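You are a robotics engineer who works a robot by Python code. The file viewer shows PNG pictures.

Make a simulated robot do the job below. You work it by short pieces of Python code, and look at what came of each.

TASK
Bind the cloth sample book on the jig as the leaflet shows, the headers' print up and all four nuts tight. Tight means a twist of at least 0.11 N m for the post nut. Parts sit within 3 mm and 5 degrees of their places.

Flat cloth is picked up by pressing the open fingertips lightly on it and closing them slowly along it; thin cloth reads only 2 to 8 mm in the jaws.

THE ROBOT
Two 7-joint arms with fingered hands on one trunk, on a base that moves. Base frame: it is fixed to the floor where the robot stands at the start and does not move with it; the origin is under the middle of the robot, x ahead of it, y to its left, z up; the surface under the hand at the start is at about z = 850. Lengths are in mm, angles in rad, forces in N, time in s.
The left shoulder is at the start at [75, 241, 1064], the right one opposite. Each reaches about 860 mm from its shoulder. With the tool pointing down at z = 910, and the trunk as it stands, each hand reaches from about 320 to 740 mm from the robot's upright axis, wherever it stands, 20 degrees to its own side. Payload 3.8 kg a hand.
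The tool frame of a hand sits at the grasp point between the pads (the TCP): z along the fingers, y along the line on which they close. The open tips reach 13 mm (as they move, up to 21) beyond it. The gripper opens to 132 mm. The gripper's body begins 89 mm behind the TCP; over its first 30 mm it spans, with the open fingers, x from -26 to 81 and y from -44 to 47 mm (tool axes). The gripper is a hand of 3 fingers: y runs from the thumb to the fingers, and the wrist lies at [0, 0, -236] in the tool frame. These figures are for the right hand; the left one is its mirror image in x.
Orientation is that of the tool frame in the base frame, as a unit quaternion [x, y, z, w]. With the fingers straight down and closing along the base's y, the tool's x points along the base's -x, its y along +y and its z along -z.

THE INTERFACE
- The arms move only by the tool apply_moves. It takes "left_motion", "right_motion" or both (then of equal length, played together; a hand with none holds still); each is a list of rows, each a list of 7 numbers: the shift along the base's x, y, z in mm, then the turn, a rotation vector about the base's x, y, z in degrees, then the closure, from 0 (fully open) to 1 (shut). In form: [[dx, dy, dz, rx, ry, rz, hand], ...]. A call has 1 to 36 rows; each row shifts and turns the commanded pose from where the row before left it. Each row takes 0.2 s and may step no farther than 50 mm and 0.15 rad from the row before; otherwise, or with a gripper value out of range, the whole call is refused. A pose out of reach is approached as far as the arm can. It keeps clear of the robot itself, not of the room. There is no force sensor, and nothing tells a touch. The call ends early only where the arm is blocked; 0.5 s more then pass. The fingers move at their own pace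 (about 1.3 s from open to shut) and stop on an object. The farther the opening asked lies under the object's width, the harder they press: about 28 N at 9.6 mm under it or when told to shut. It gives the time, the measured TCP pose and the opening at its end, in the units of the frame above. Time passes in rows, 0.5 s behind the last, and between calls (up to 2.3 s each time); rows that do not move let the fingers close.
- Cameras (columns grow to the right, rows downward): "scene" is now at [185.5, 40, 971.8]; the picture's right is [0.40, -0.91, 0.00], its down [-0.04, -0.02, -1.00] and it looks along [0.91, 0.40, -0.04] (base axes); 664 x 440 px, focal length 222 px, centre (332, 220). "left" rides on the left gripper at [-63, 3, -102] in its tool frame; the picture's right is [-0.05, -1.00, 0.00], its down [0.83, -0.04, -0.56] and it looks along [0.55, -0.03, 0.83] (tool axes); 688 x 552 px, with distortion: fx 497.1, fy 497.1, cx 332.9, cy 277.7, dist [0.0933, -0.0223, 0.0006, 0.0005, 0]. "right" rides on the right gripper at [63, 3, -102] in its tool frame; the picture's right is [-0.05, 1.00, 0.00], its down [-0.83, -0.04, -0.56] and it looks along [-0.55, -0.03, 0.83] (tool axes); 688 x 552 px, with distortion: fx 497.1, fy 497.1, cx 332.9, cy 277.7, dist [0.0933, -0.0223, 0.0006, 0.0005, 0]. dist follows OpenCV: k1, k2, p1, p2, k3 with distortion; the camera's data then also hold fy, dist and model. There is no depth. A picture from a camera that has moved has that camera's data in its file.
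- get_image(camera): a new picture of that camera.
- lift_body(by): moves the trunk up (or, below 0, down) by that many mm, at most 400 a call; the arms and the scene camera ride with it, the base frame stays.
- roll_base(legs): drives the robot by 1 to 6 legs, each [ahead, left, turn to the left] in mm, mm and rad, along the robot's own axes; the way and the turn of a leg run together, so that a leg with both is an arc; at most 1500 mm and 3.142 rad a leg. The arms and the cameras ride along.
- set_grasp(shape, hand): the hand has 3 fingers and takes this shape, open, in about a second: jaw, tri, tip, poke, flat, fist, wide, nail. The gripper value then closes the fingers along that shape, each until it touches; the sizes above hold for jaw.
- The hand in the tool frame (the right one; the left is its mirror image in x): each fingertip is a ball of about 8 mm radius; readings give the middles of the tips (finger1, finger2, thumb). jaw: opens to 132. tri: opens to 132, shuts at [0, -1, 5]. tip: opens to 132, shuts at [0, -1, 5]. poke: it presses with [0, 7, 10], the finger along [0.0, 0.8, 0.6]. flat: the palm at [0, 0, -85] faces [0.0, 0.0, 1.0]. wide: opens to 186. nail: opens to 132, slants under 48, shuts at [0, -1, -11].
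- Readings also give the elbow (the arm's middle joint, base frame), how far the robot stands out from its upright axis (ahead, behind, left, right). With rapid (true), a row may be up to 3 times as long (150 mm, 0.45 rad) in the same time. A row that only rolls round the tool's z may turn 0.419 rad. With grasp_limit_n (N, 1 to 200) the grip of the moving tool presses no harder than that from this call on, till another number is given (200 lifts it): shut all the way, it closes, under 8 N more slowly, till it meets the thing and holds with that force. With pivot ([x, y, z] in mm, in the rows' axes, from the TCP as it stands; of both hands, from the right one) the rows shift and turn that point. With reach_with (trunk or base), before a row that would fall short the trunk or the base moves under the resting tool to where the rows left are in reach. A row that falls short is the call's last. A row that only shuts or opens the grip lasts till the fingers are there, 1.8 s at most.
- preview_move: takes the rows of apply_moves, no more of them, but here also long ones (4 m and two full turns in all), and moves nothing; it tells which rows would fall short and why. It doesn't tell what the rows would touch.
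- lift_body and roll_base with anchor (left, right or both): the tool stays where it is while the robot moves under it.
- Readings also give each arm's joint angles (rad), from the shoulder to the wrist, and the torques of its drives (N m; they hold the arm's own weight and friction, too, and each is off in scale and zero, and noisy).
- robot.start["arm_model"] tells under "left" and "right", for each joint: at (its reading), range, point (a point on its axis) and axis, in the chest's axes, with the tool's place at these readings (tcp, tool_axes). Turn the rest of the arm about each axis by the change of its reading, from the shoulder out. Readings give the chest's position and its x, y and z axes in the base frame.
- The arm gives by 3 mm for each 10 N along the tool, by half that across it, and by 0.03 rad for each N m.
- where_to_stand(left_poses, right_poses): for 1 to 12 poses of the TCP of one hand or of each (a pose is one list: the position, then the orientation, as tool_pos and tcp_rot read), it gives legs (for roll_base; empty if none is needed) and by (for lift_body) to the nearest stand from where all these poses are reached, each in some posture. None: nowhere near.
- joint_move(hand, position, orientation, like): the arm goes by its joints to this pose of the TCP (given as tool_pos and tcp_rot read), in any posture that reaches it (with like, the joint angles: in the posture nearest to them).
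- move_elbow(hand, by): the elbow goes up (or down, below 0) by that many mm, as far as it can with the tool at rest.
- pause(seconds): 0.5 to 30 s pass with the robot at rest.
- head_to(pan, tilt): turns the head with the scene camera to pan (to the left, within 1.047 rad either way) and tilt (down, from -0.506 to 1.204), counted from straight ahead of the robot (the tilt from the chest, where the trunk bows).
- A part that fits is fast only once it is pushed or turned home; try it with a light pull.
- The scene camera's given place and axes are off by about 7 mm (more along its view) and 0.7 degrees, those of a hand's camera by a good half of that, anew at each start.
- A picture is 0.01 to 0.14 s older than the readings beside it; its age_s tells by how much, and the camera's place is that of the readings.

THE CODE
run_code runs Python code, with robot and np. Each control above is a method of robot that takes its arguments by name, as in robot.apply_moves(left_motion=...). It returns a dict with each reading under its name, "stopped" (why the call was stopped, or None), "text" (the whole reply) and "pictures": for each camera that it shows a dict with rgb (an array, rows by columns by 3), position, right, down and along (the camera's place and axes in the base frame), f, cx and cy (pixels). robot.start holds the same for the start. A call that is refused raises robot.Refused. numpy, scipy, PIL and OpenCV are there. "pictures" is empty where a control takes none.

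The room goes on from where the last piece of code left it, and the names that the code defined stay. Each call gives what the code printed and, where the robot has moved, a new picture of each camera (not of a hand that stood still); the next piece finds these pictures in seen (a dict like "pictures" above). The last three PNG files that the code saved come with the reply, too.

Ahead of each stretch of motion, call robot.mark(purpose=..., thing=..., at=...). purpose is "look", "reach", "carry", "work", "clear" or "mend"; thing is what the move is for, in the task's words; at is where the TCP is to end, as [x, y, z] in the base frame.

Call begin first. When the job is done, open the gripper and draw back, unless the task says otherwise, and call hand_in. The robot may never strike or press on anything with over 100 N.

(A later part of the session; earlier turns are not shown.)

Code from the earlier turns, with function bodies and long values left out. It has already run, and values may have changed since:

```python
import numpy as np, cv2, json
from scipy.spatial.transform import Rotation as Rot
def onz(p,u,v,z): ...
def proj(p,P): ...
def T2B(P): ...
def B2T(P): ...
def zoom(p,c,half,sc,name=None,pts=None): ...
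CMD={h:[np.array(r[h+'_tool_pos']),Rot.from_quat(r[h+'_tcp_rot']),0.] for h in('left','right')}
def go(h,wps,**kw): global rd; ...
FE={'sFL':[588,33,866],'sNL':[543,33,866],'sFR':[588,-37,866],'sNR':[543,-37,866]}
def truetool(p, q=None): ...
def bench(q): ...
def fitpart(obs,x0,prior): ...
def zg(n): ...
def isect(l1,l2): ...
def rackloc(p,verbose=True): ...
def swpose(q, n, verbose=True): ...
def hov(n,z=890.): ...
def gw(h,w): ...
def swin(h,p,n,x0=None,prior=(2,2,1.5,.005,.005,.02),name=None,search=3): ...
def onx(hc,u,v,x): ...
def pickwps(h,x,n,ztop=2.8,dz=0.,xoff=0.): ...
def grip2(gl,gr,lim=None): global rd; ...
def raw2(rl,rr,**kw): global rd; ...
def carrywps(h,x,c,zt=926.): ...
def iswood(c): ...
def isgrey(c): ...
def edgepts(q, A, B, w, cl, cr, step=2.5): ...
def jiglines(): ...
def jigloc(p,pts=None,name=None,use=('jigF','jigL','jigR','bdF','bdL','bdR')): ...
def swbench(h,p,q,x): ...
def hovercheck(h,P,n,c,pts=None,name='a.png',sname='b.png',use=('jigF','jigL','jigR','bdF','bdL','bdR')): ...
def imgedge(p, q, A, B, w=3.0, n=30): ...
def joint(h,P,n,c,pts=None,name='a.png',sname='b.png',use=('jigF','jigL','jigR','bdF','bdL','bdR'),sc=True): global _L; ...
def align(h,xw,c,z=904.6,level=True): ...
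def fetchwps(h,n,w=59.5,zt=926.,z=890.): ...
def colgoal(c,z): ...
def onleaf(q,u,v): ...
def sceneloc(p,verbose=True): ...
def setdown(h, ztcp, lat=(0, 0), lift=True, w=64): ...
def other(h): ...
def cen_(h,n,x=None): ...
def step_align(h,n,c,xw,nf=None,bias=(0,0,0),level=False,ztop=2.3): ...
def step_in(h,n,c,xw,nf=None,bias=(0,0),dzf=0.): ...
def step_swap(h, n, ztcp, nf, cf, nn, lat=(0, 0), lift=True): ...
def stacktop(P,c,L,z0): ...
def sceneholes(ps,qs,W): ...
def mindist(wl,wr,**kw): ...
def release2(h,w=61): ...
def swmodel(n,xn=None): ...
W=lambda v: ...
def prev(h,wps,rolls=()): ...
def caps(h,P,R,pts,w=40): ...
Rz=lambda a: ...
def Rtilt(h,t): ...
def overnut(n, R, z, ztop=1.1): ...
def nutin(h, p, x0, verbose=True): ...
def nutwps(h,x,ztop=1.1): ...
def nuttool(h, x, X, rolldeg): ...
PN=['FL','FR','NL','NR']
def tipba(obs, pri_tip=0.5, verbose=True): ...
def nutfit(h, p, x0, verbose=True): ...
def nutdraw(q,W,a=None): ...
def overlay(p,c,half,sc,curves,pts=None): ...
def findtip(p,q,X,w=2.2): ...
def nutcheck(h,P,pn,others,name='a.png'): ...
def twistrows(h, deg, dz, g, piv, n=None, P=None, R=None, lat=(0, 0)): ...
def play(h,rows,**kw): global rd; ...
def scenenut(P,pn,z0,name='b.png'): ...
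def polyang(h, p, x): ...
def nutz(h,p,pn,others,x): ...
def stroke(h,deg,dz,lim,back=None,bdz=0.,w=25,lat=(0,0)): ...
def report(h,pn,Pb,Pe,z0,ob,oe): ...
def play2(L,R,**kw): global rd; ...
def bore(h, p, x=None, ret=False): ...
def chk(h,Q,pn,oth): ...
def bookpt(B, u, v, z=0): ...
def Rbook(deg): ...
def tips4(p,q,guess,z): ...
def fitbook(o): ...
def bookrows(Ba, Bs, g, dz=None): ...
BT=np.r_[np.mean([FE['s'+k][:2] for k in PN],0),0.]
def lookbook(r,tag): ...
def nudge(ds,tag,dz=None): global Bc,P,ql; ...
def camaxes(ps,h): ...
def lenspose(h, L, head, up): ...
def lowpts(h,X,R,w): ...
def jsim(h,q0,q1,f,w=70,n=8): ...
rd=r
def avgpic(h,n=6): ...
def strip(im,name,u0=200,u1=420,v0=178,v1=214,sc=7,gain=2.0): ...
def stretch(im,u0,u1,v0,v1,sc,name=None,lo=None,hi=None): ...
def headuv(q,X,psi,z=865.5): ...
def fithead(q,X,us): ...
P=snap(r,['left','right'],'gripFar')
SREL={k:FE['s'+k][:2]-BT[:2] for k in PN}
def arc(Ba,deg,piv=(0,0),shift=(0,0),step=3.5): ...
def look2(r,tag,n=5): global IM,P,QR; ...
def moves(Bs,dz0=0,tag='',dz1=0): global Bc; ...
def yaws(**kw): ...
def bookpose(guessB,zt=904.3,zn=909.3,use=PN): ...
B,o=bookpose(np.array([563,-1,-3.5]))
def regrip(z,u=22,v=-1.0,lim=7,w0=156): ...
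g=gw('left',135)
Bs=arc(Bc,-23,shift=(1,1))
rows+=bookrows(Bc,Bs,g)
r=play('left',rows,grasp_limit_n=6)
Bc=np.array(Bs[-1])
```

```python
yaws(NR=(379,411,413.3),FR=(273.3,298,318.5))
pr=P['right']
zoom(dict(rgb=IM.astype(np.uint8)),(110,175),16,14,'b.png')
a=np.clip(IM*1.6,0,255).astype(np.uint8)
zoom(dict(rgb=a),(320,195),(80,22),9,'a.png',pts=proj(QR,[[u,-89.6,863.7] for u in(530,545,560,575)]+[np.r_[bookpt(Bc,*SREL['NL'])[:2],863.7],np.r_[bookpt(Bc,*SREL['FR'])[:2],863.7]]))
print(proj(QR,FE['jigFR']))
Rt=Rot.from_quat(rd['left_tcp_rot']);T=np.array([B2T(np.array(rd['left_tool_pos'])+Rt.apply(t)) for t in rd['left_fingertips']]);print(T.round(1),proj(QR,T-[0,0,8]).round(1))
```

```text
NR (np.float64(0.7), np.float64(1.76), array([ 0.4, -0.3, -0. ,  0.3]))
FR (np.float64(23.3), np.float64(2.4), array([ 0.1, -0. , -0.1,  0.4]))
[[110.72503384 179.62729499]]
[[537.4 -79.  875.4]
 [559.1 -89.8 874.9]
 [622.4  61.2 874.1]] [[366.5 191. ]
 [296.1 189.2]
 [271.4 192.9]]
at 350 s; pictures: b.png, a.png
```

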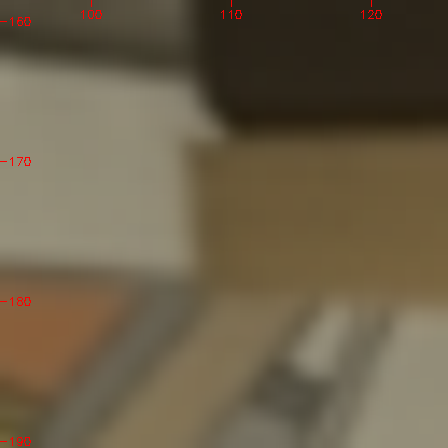

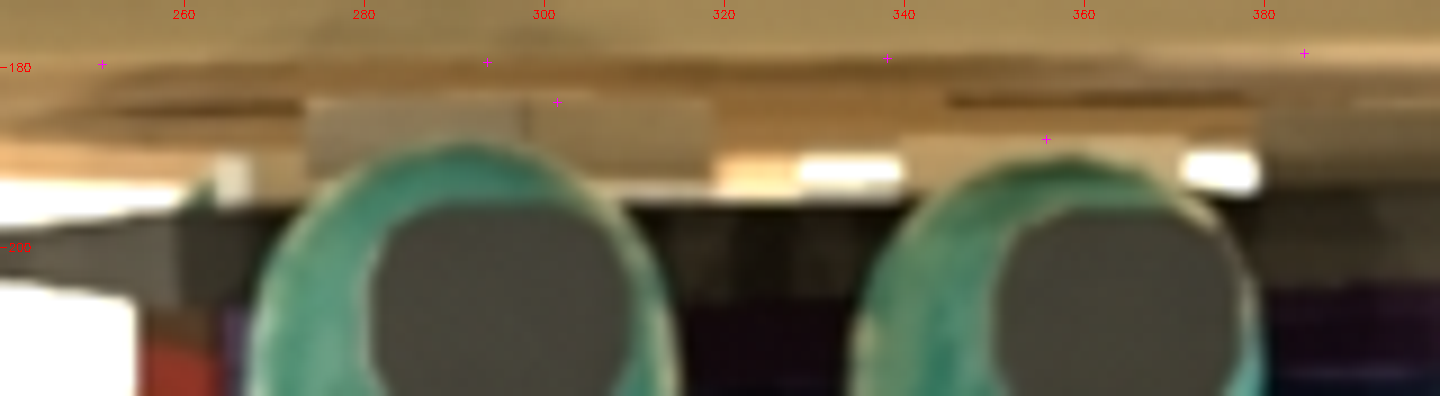

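```python
g=gw('left',135);gi=gw('left',155)
r=play('left',[[0,0,0,0,0,0,gi],[0,0,-2.3,0,0,0,gi],[0,0,0,0,0,0,g],[0,0,2,0,0,0,g],[0,0,2,0,0,0,g]],grasp_limit_n=8);look2(r,'lowgrip',3)
a=np.clip(IM*1.6,0,255).astype(np.uint8);zoom(dict(rgb=a),(330,200),(110,28),7,'b.png');
```

```text
left at [585.4 -12.  875.1] err [-1.  -0.3 -1.1] [ 0.01  0.23 -0.06] w 147.4 q [2.053, 0.787, -1.361, 1.695, 1.696, -1.52, -0.684] t 352.2
   tips [[-12.4, 81.3, 1.0], [11.9, 81.0, 1.5], [-0.4, -82.3, 0.3]] tq [17.39, 4.01, 5.47, -0.74, -0.03, -0.17, 0.02]
book [567.2  -0.9 -26.9] {'FL': [259.0, 282.0, 290.0], 'FR': [276.0, 307.0, 316.0], 'NL': [338.0, 361.0, 365.0], 'NR': [378.0, 409.0, 412.0]}
at 352 s; pictures: scene, a.png, b.png
```

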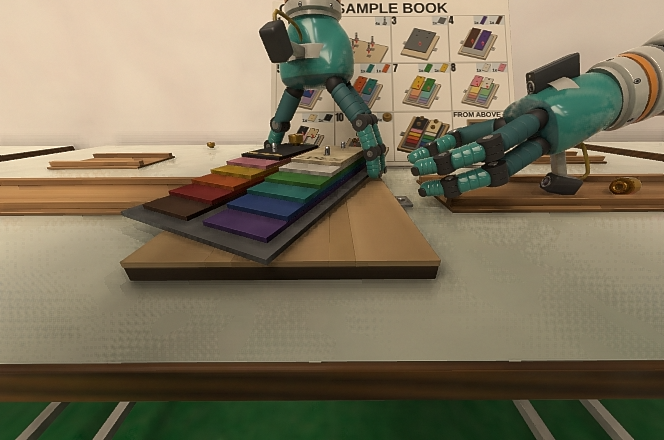

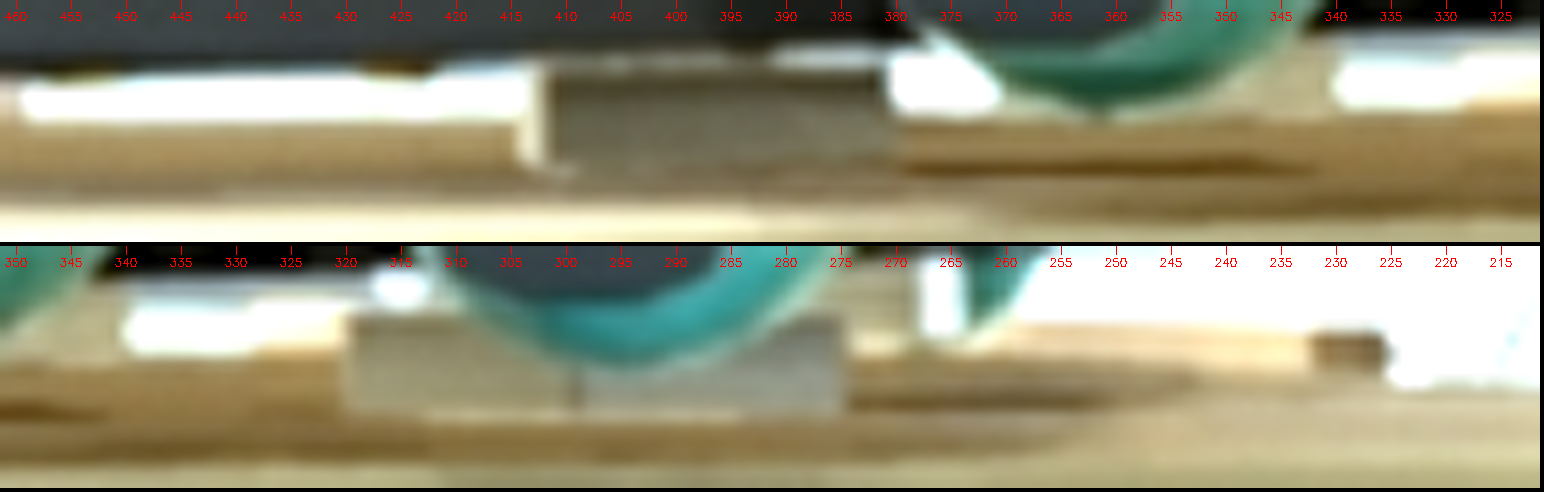

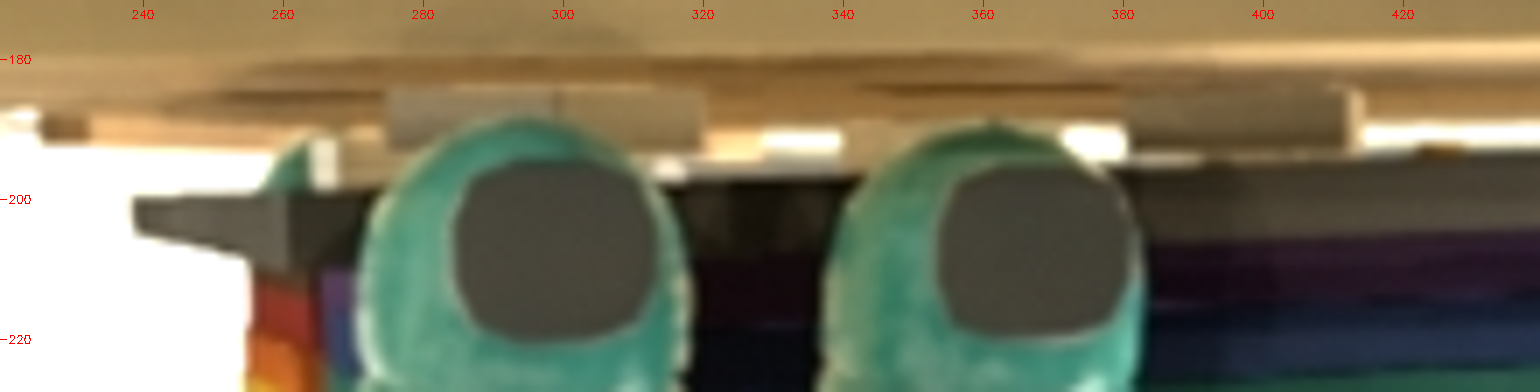

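```python
r=moves(arc(Bc,26.9,shift=(BT[0]-4-Bc[0],BT[1]-Bc[1])),1.6,'lift2')
a=np.clip(IM*1.6,0,255).astype(np.uint8);zoom(dict(rgb=a),(300,200),(110,28),7,'b.png');
```

```text
left at [587.1  -0.  878.1] err [0.4 0.2 0.3] [-0.03  0.36 -0.11] w 146.8 q [2.065, 0.826, -1.382, 1.719, 1.712, -1.503, -0.227] t 354.7
   tips [[-12.4, 81.3, 1.0], [11.9, 81.0, 1.5], [-0.4, -82.3, 0.3]] tq [16.59, 4.35, 5.64, -1.09, -0.05, -0.12, 0.11]
book [564.7   0.8   0. ] {'FL': [295.0, 318.0, 324.0], 'FR': [248.0, 277.0, 287.0], 'NL': [373.0, 397.0, 400.0], 'NR': [349.0, 381.0, 385.0]}
at 355 s; pictures: scene, left, a.png, b.png
```

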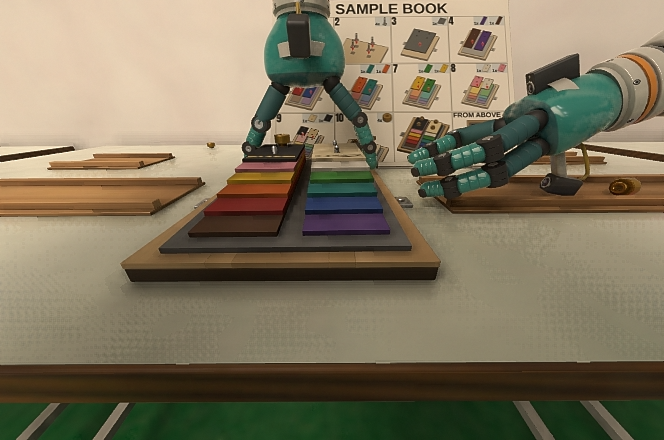

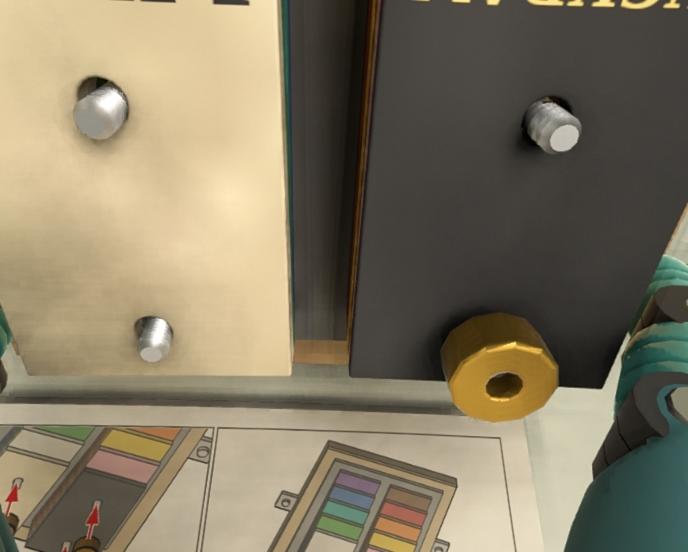

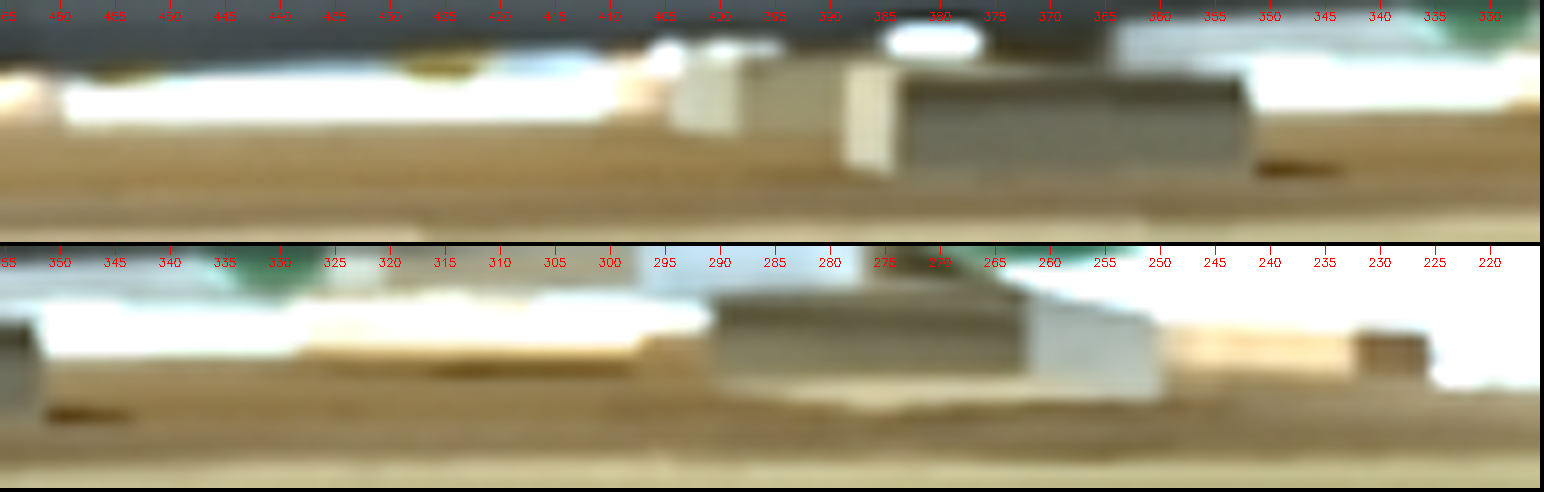

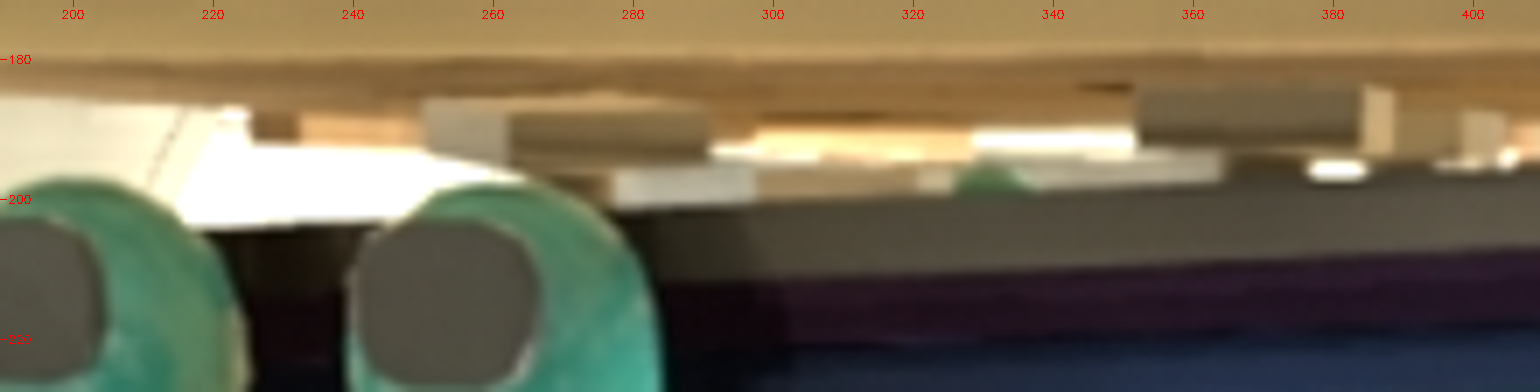

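```python
yaws(NR=(351.5,384,388.5),FR=(249.5,262,290.7),NL=(np.nan,398.3,404.6))
r=moves(arc(Bc,0,shift=(-18.5,-7.5)),-0.7,'drag1')
```

```text
NR (np.float64(1.3), np.float64(1.05), array([ 0.2, -0.1, -0. ,  0.2]))
FR (np.float64(44.8), np.float64(1.58), array([ 0.2,  0.2, -0.4,  0.2]))
NL (np.float64(9.6), np.float64(0.7), array([0. , 0. , 0.1]))
left at [567.5  -8.9 878.9] err [-0.6 -1.2  1.8] [-0.03  0.37  0.01] w 145.4 q [2.068, 0.819, -1.375, 1.777, 1.71, -1.503, -0.159] t 356.3
   tips [[-12.2, 77.8, 2.0], [11.9, 78.9, 3.0], [-0.1, -80.7, -0.1]] tq [13.95, 3.22, 4.35, 0.13, 0.28, 0.07, 0.06]
book [546.2  -6.7   0. ] {'FL': [323.0, 347.0, 352.0], 'FR': [282.0, 314.0, 322.0], 'NL': [405.0, 431.0, 432.0], 'NR': [390.0, 425.0, 427.0]}
at 356 s; pictures: scene, left, a.png
```

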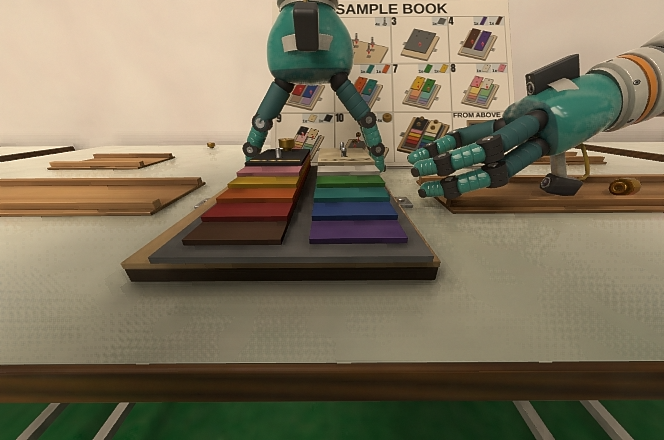

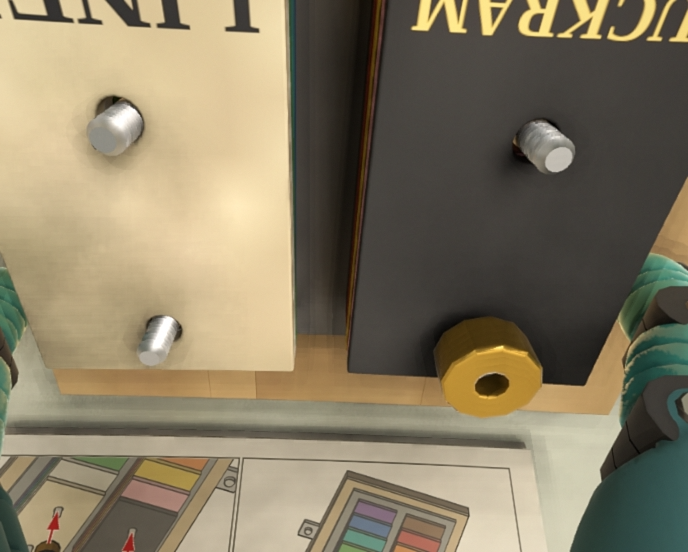

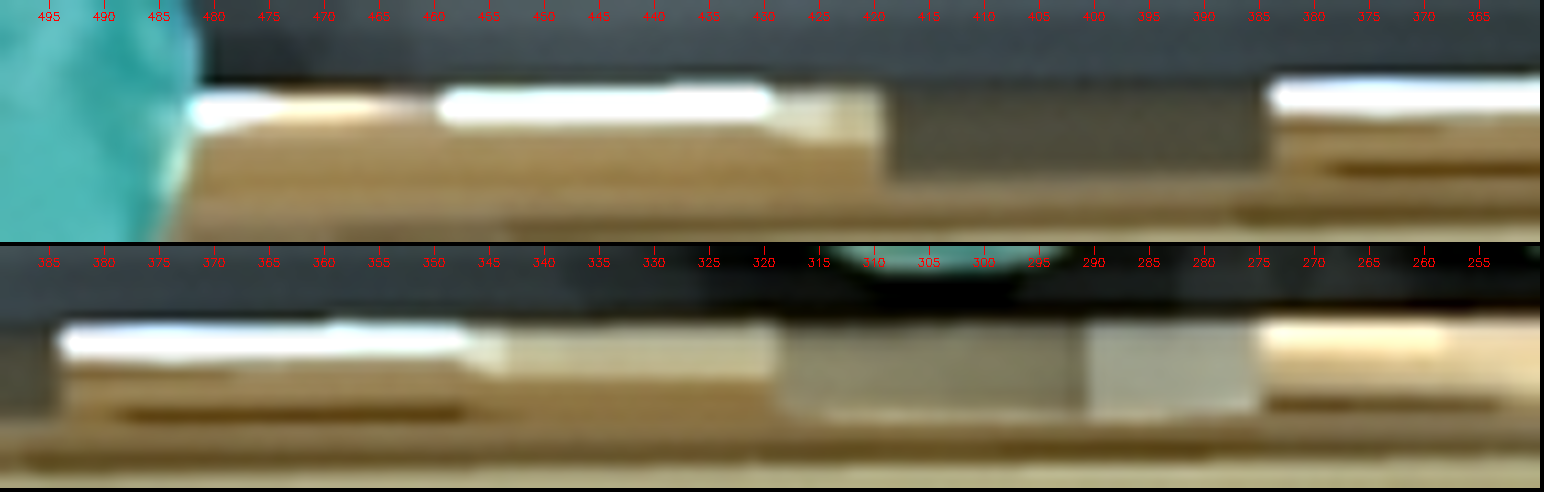

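```python
r=play('left',[[0,0,0,0,0,0,gw('left',157)],[0,0,-5.0,0,0,0,gw('left',157)]]);look2(r,'open3',3);B,o=bookpose(Bc);print(B2T(CMD['left'][0]),bookpt(B,22,-1))
a=np.clip(IM*1.6,0,255).astype(np.uint8);zoom(dict(rgb=a),(320,200),(110,28),7,'c.png');
```

```text
left at [568.3  -7.2 872. ] err [ 0.1  0.5 -0.1] [0.09 0.34 0.01] w 158.0 q [2.058, 0.815, -1.381, 1.778, 1.7, -1.494, -0.157] t 357.7
   tips [[-12.5, 86.1, -1.9], [11.8, 87.3, -1.4], [-0.2, -87.9, -4.5]] tq [15.59, 3.23, 4.89, -0.44, -0.04, 0.04, 0.02]
book [546.2  -6.7   0. ] {'FL': [323.0, 347.0, 352.0], 'FR': [282.0, 314.0, 322.0], 'NL': [405.0, 431.0, 432.0], 'NR': [391.0, 425.0, 427.0]}
loc left 0 pts 2 lines d [ 0.   -0.34  0.1   0.02 -0.01 -0.03] res [ 0.1 -0.1  0.  -0. ]
[('jigF', 49), ('jigL', 8)]
TCP [568.1   -7.98 871.96] cmd [568.15  -7.72 872.1 ]
FR [572.73 -41.19 904.3 ] 3.7
NL [526.97  29.09 904.3 ] 6.5
book [549.85  -6.04   0.43] target [568.65   0.76] res [-0.2  0.3  0.2 -0.3]
[568.15397226  -7.7240145  872.1       ] [571.86003553  -6.87568212   0.        ]
at 358 s; pictures: scene, left, a.png, b.png, c.png
```

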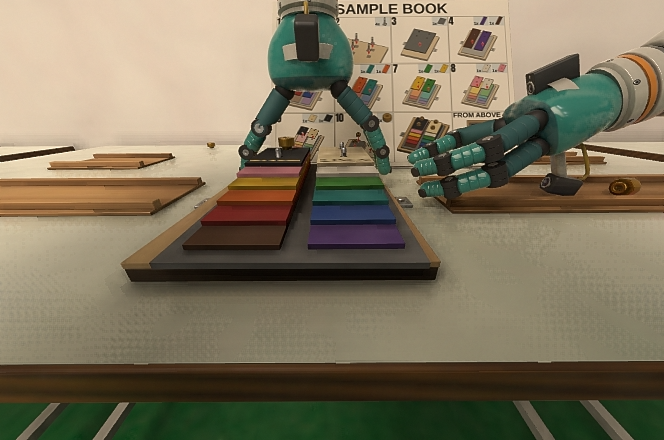

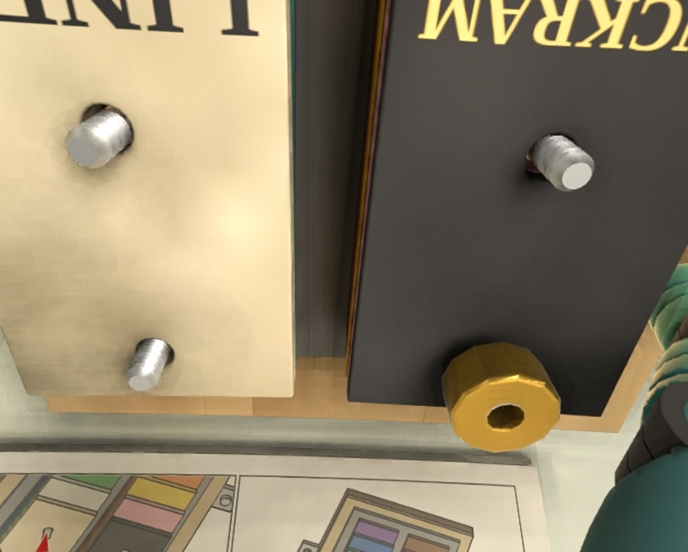

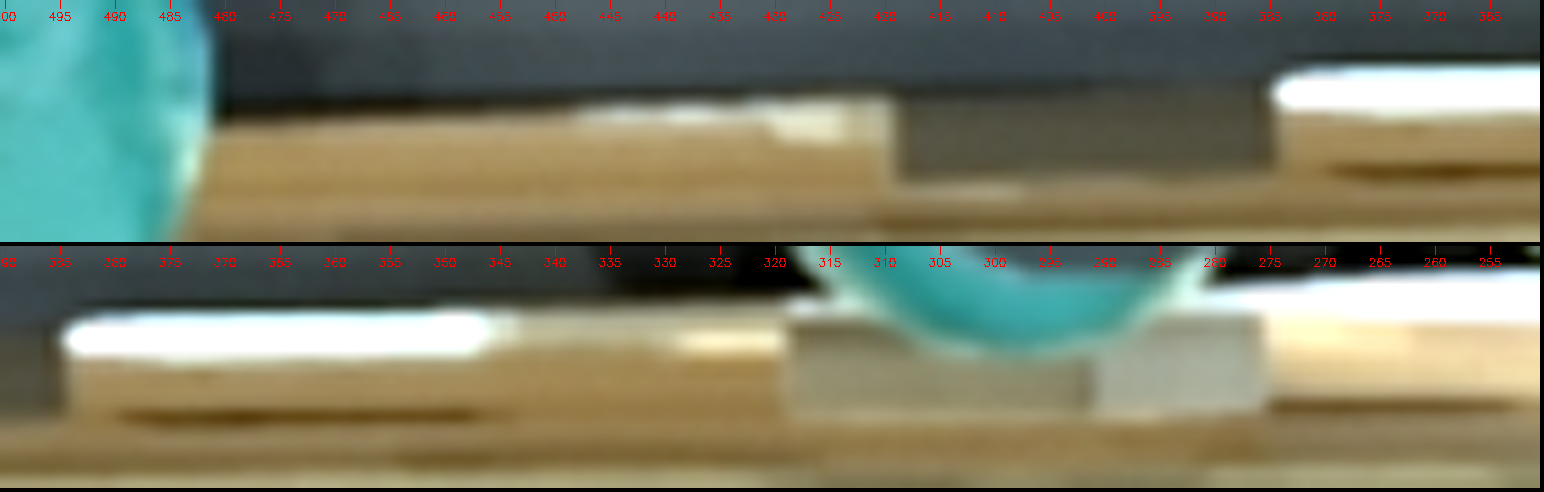

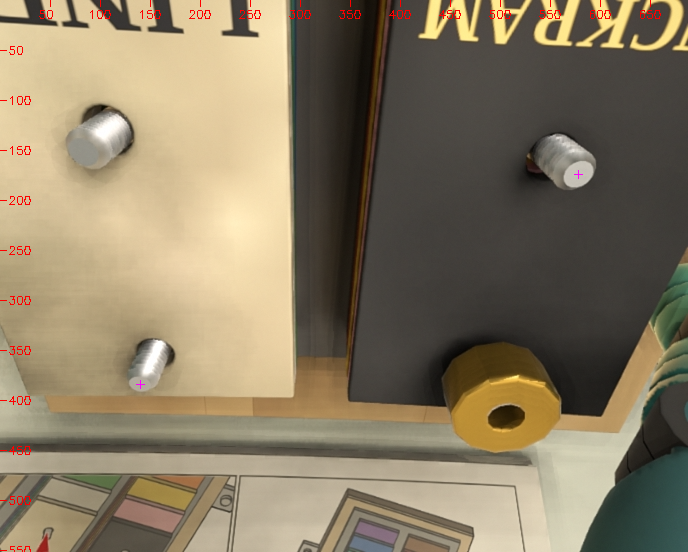

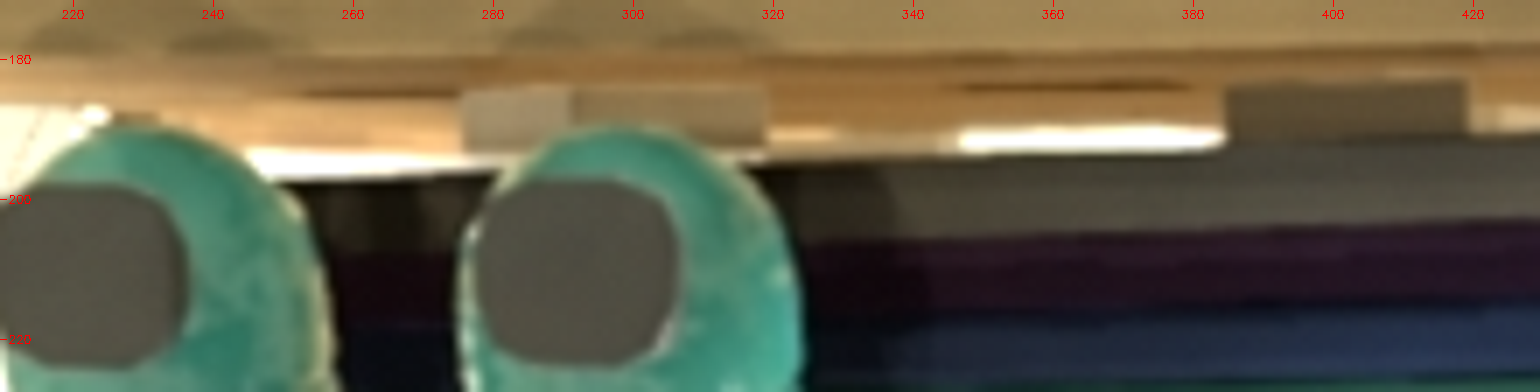

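```python
Bc=B.copy();g=gw('left',135);gi=gw('left',157)
an=np.radians(np.linspace(125,90,6));pts=[Bc[:2]]
for a in (an[1:]+an[:-1])/2: pts.append(pts[-1]+4.3*np.array([np.cos(a),np.sin(a)]))
e=pts[-1];pts+=[e+[0,1],np.r_[e[0],e[1]-3.5],np.r_[e[0],(e[1]+BT[1])/2-1.5],np.r_[e[0],BT[1]+1.0],np.r_[e[0]+1.5,BT[1]-.4]]+[np.r_[u,BT[1]-.4] for u in np.linspace(e[0]+5.5,BT[0]-5,4)]
Bs=[np.r_[p,Bc[2]*(1-i/(len(pts)-2))] for i,p in enumerate(pts[1:])];print(np.round(Bs,1))
pre=[list(map(float,np.r_[T2B([4,0.6,-0.7]),0,0,0,gi])),[0,0,0,0,0,0,g],[0,0,2.2,0,0,0,g],[0,0,2.2,0,0,0,g]]
sv=CMD['left'];CMD['left']=[sv[0]+np.sum([w[:3] for w in pre],0),sv[1],g];rows=bookrows(Bc,Bs,g);CMD['left']=sv
r=play('left',pre+rows,grasp_limit_n=8);Bc=Bs[-1];look2(r,'drag2')
a=np.clip(IM*1.6,0,255).astype(np.uint8);zoom(dict(rgb=a),(310,200),(110,28),7,'b.png');
```

```text
[[547.6  -2.4   0.4]
 [545.8   1.5   0.4]
 [544.5   5.6   0.4]
 [543.7   9.9   0.3]
 [543.5  14.2   0.3]
 [543.5  15.2   0.3]
 [543.5  10.7   0.2]
 [543.5   6.    0.2]
 [543.5   1.8   0.2]
 [545.    0.4   0.1]
 [549.    0.4   0.1]
 [553.9   0.4   0.1]
 [558.8   0.4   0. ]
 [563.7   0.4   0. ]]
left at [585.3  -2.  875.8] err [-0.7 -1.1  0. ] [0.09 0.34 0.33] w 144.4 q [2.042, 0.815, -1.377, 1.716, 1.698, -1.503, -0.229] t 362.6
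   tips [[-11.8, 81.0, 2.5], [12.0, 80.7, 1.8], [-0.4, -82.0, 0.2]] tq [16.98, 3.67, 5.52, -0.7, -0.16, 0.06, 0.0]
book [563.7   0.4   0. ] {'FL': [296.0, 319.0, 325.0], 'FR': [250.0, 279.0, 289.0], 'NL': [374.0, 399.0, 401.0], 'NR': [351.0, 383.0, 387.0]}
at 363 s; pictures: scene, left, a.png, b.png
```

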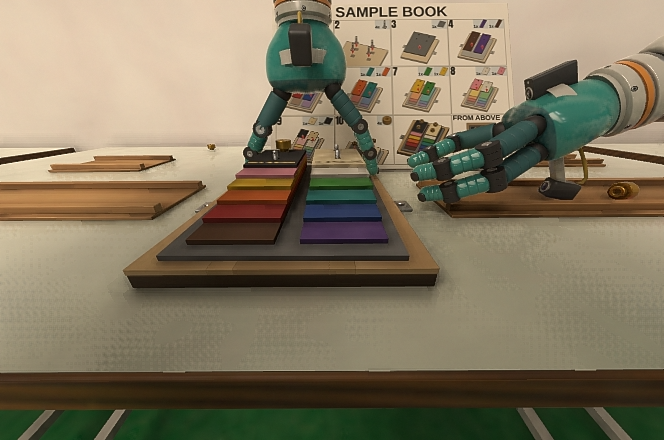

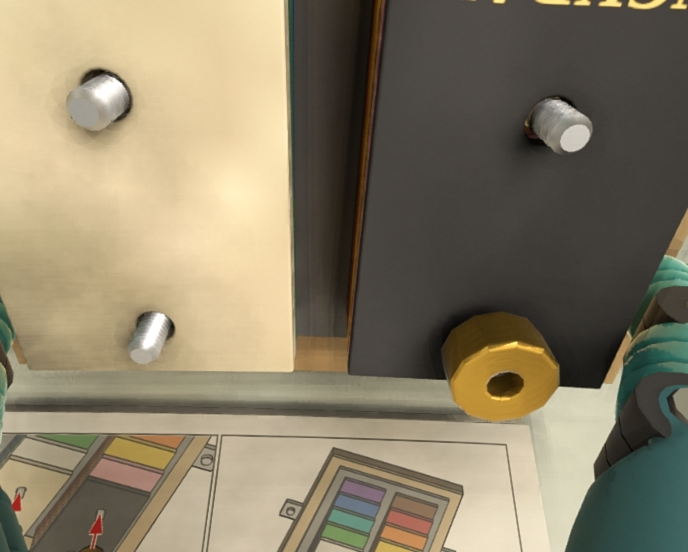

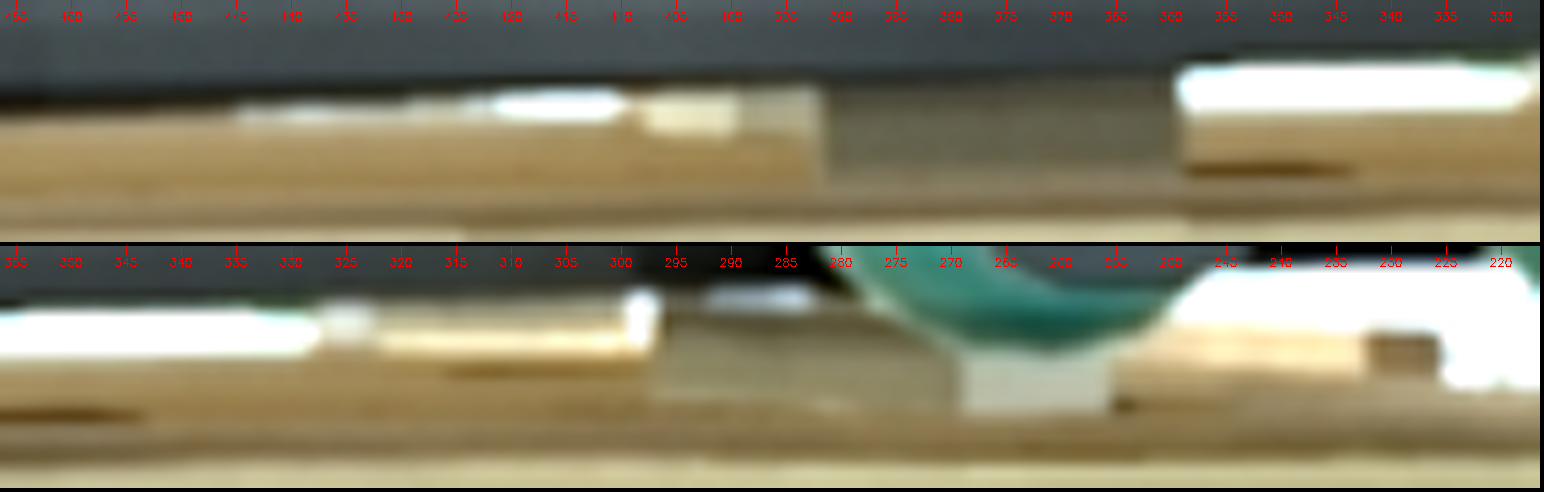

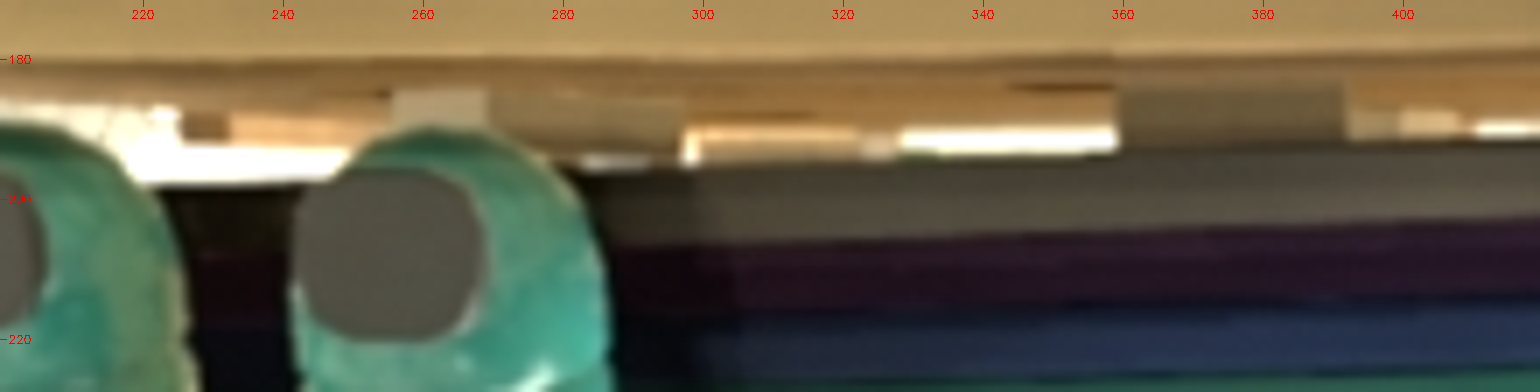

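```python
yaws(FR=(255.5,269,297),NL=(np.nan,399.7,408))
B,o=bookpose(Bc);Bc=B.copy()
CMD['left'][2]=gw('left',145.5)
r=moves(arc(Bc,-27,shift=(-3,2),step=4.5),0.4,'cw3')
a=np.clip(IM*1.6,0,255).astype(np.uint8);zoom(dict(rgb=a),(330,200),(110,28),7,'b.png');
```

```text
FR (np.float64(43.6), np.float64(-0.48), array([ 0.1,  0.1, -0.2, -0.1]))
NL (np.float64(14.6), np.float64(0.11), array([0., 0., 0.]))
loc left 0 pts 1 lines d [ 0.03 -0.84  0.21  0.03  0.04  0.54] res [-3.4  2.3]
[('jigF', 9)]
TCP [585.    -1.76 875.32] cmd [585.95  -0.89 875.8 ]
FR [585.   -35.31 904.3 ] 3.4
NL [540.2   35.31 904.3 ] 6.4
NR [539.   -35.07 904.3 ] 2.5
book [562.37  -0.1   -0.43] target [568.65   0.76] res [-0.4 -0.  -0.  -0.2  0.5  0.2]
left at [578.  -10.1 875.9] err [-2.  -0.6 -0.3] [-0.04  0.38  0.02] w 146.0 q [2.044, 0.794, -1.367, 1.721, 1.7, -1.51, -0.675] t 365.0
   tips [[-12.1, 83.0, -0.4], [11.8, 82.4, 1.0], [-0.4, -83.3, 0.3]] tq [14.67, 4.13, 4.29, -0.36, -0.02, -0.36, -0.2]
book [559.4   1.9 -27.4] {'FL': [273.0, 297.0, 304.0], 'FR': [296.0, 328.0, 335.0], 'NL': [351.0, 375.0, 378.0], 'NR': [397.0, 428.0, 430.0]}
at 365 s; pictures: scene, left, a.png, b.png
```

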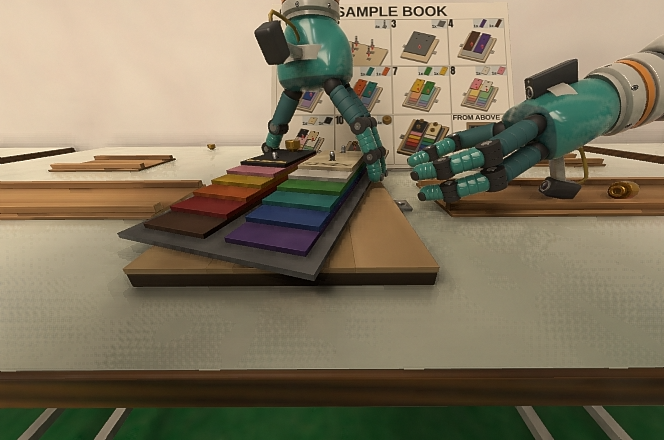

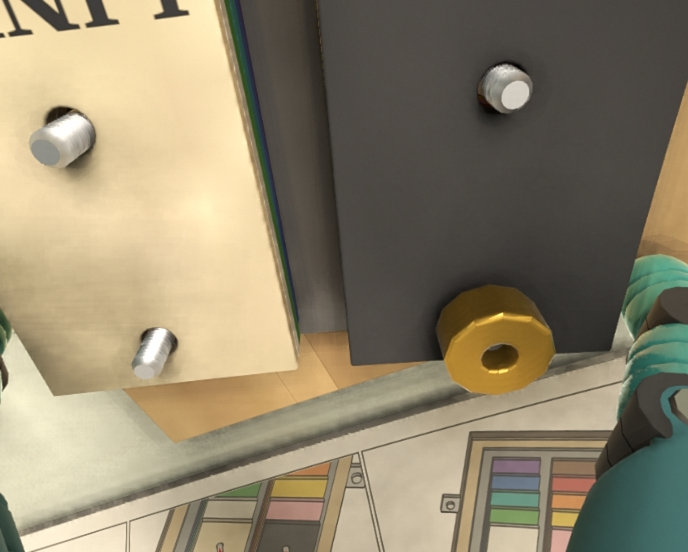

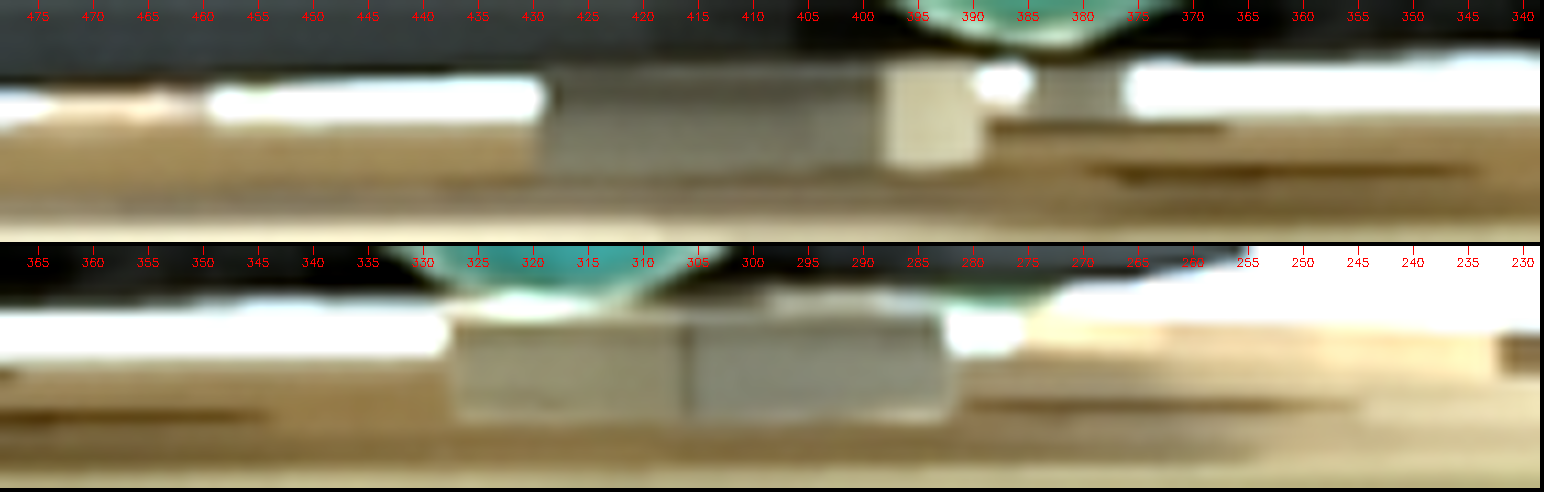

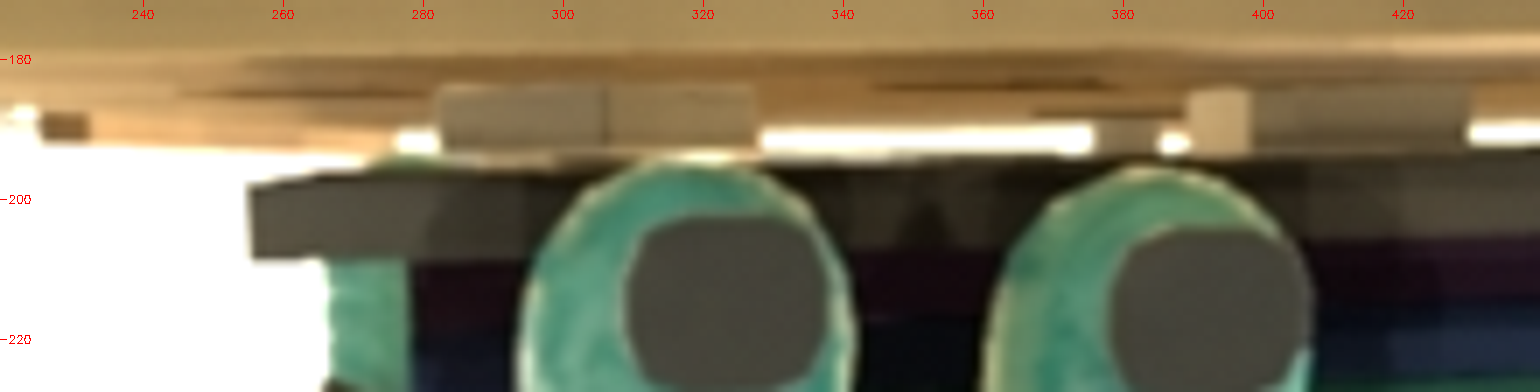

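```python
r=play('left',[[0,0,0,0,0,0,gw('left',159)]]);look2(r,'open4',3)
def bookpose2(uvs,zs):
    pl=P['left'];ql=jigloc(pl,None,None,('jigF','jigL','jigR'));qb=bench(ql);print('TCP',B2T(truetool(pl,ql)[0]).round(2),'cmd',B2T(CMD['left'][0]).round(2));o={};pts=[]
    for k,uv in uvs.items():
        X=onz(qb,*uv,zs[k]);f=findtip(pl,ql,X,1.5) if k!='FL' else None;uv=f[0] if f else uv;o[k]=onz(qb,*uv,zs[k]);pts.append(uv);print(k,o[k].round(2))
    zoom(pl,(344,276),(344,276),1,'b.png',pts);return fitbook(o),o
B,o=bookpose2(dict(FR=(144,371),NR=(47,152),NL=(515,94),FL=(500,358)),dict(FR=904.3,NR=904.3,NL=900.4,FL=909));Bc=B.copy()
yaws(FR=(282,306,327.5),NR=(389,398,429))
```

```text
left at [580.1  -9.2 875.6] err [ 0.   0.3 -0.6] [ 0.06  0.33 -0.1 ] w 160.5 q [2.044, 0.796, -1.367, 1.723, 1.698, -1.511, -0.677] t 366.2
   tips [[-12.0, 87.1, -3.3], [11.5, 87.7, -4.1], [0.2, -89.0, -5.1]] tq [16.35, 4.11, 5.23, -0.66, 0.04, -0.09, -0.04]
book [559.4   1.9 -27.4] {'FL': [273.0, 297.0, 304.0], 'FR': [296.0, 328.0, 335.0], 'NL': [351.0, 375.0, 378.0], 'NR': [397.0, 429.0, 430.0]}
loc left 0 pts 2 lines d [ 0.06 -0.57  0.2   0.01 -0.   -0.07] res [ 0.5 -0.6  0.1 -0.2]
[('jigF', 37), ('jigR', 10)]
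TCP [579.51  -9.93 875.51] cmd [580.02  -9.51 876.2 ]
FR [568.81 -43.3  904.3 ]
NR [526.06 -27.64 904.3 ]
NL [549.1   37.04 900.4 ]
FL [589.6  23.  909. ]
book [558.39  -2.72 -18.67] target [568.65   0.76] res [-0.4  0.2 -0.3 -0.9 -0.8  0.6  1.4  0.1]
FR (np.float64(26.1), np.float64(1.29), array([ 0.1, -0. , -0.1,  0.2]))
NR (np.float64(-22.4), np.float64(1.54), array([-0.1, -0.1,  0.2,  0.2]))
at 367 s; pictures: scene, left, a.png, b.png
```

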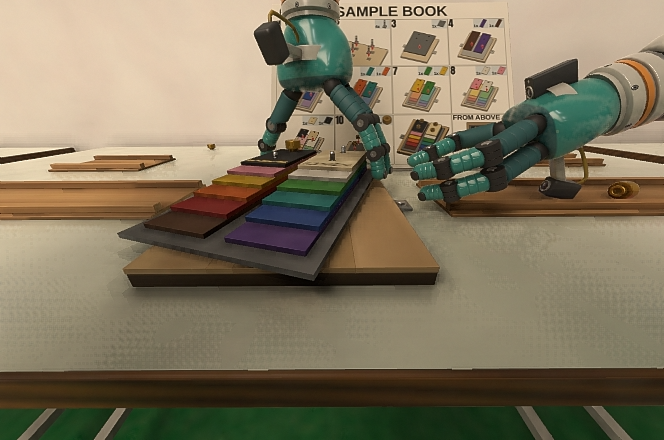

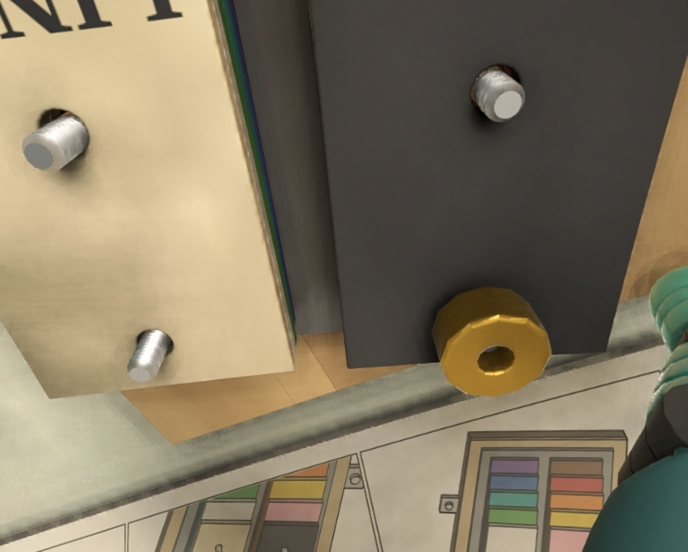

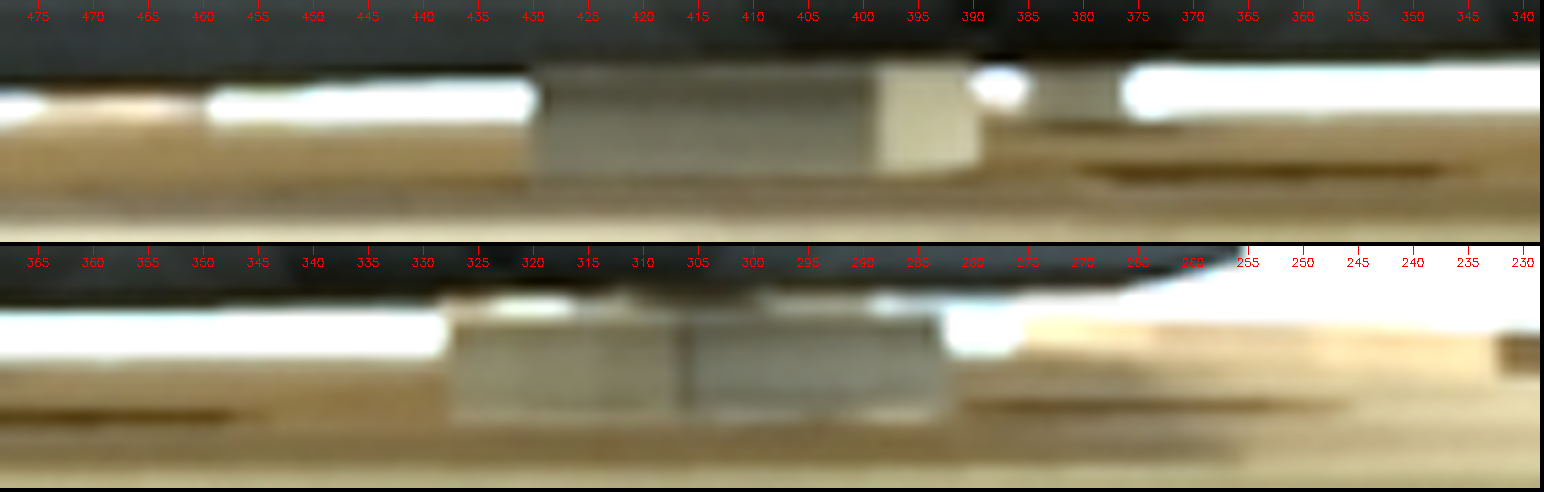

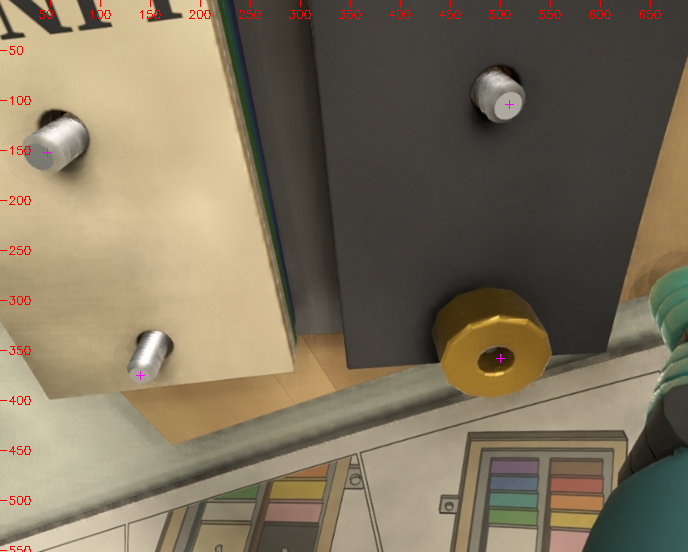

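```python
Bc=np.array([558.2,-3.0,-19.7]);regrip(872.6,w0=158);g=gw('left',140)
C=np.array([556.2,-4.4]);a0=np.arctan2(*(Bc[:2]-C)[::-1]);an=a0+np.radians(np.arange(45,721,45))
Bs=[np.r_[C+2.3*np.array([np.cos(a),np.sin(a)]),Bc[2]] for a in an]
pre=[[0,0,0,0,0,0,g],[0,0,2.0,0,0,0,g]];CMD['left'][2]=g
r=play('left',pre+bookrows(Bc,Bs,g),grasp_limit_n=8);Bc=Bs[-1];look2(r,'circ1')
a=np.clip(IM*1.6,0,255).astype(np.uint8);zoom(dict(rgb=a),(330,200),(110,28),7,'b.png');
```

```text
left at [578.2 -11.3 873.7] err [-0.4  0.   1.1] [-0.2   0.35  0.01] w 157.4 q [2.04, 0.791, -1.37, 1.726, 1.691, -1.503, -0.534] t 367.7
left at [577.4 -11.  875.6] err [-1.   0.4  1. ] [0.07 0.12 0.01] w 146.5 q [2.04, 0.792, -1.363, 1.728, 1.691, -1.511, -0.532] t 372.3
   tips [[-11.5, 81.0, 0.8], [12.5, 81.2, 0.8], [0.2, -81.0, 0.3]] tq [15.29, 4.63, 4.85, -0.23, -0.01, -0.34, -0.08]
book [558.1  -3.1 -19.7] {'FL': [281.0, 304.0, 311.0], 'FR': [284.0, 315.0, 324.0], 'NL': [361.0, 386.0, 388.0], 'NR': [390.0, 423.0, 425.0]}
at 372 s; pictures: scene, left, a.png, b.png
```

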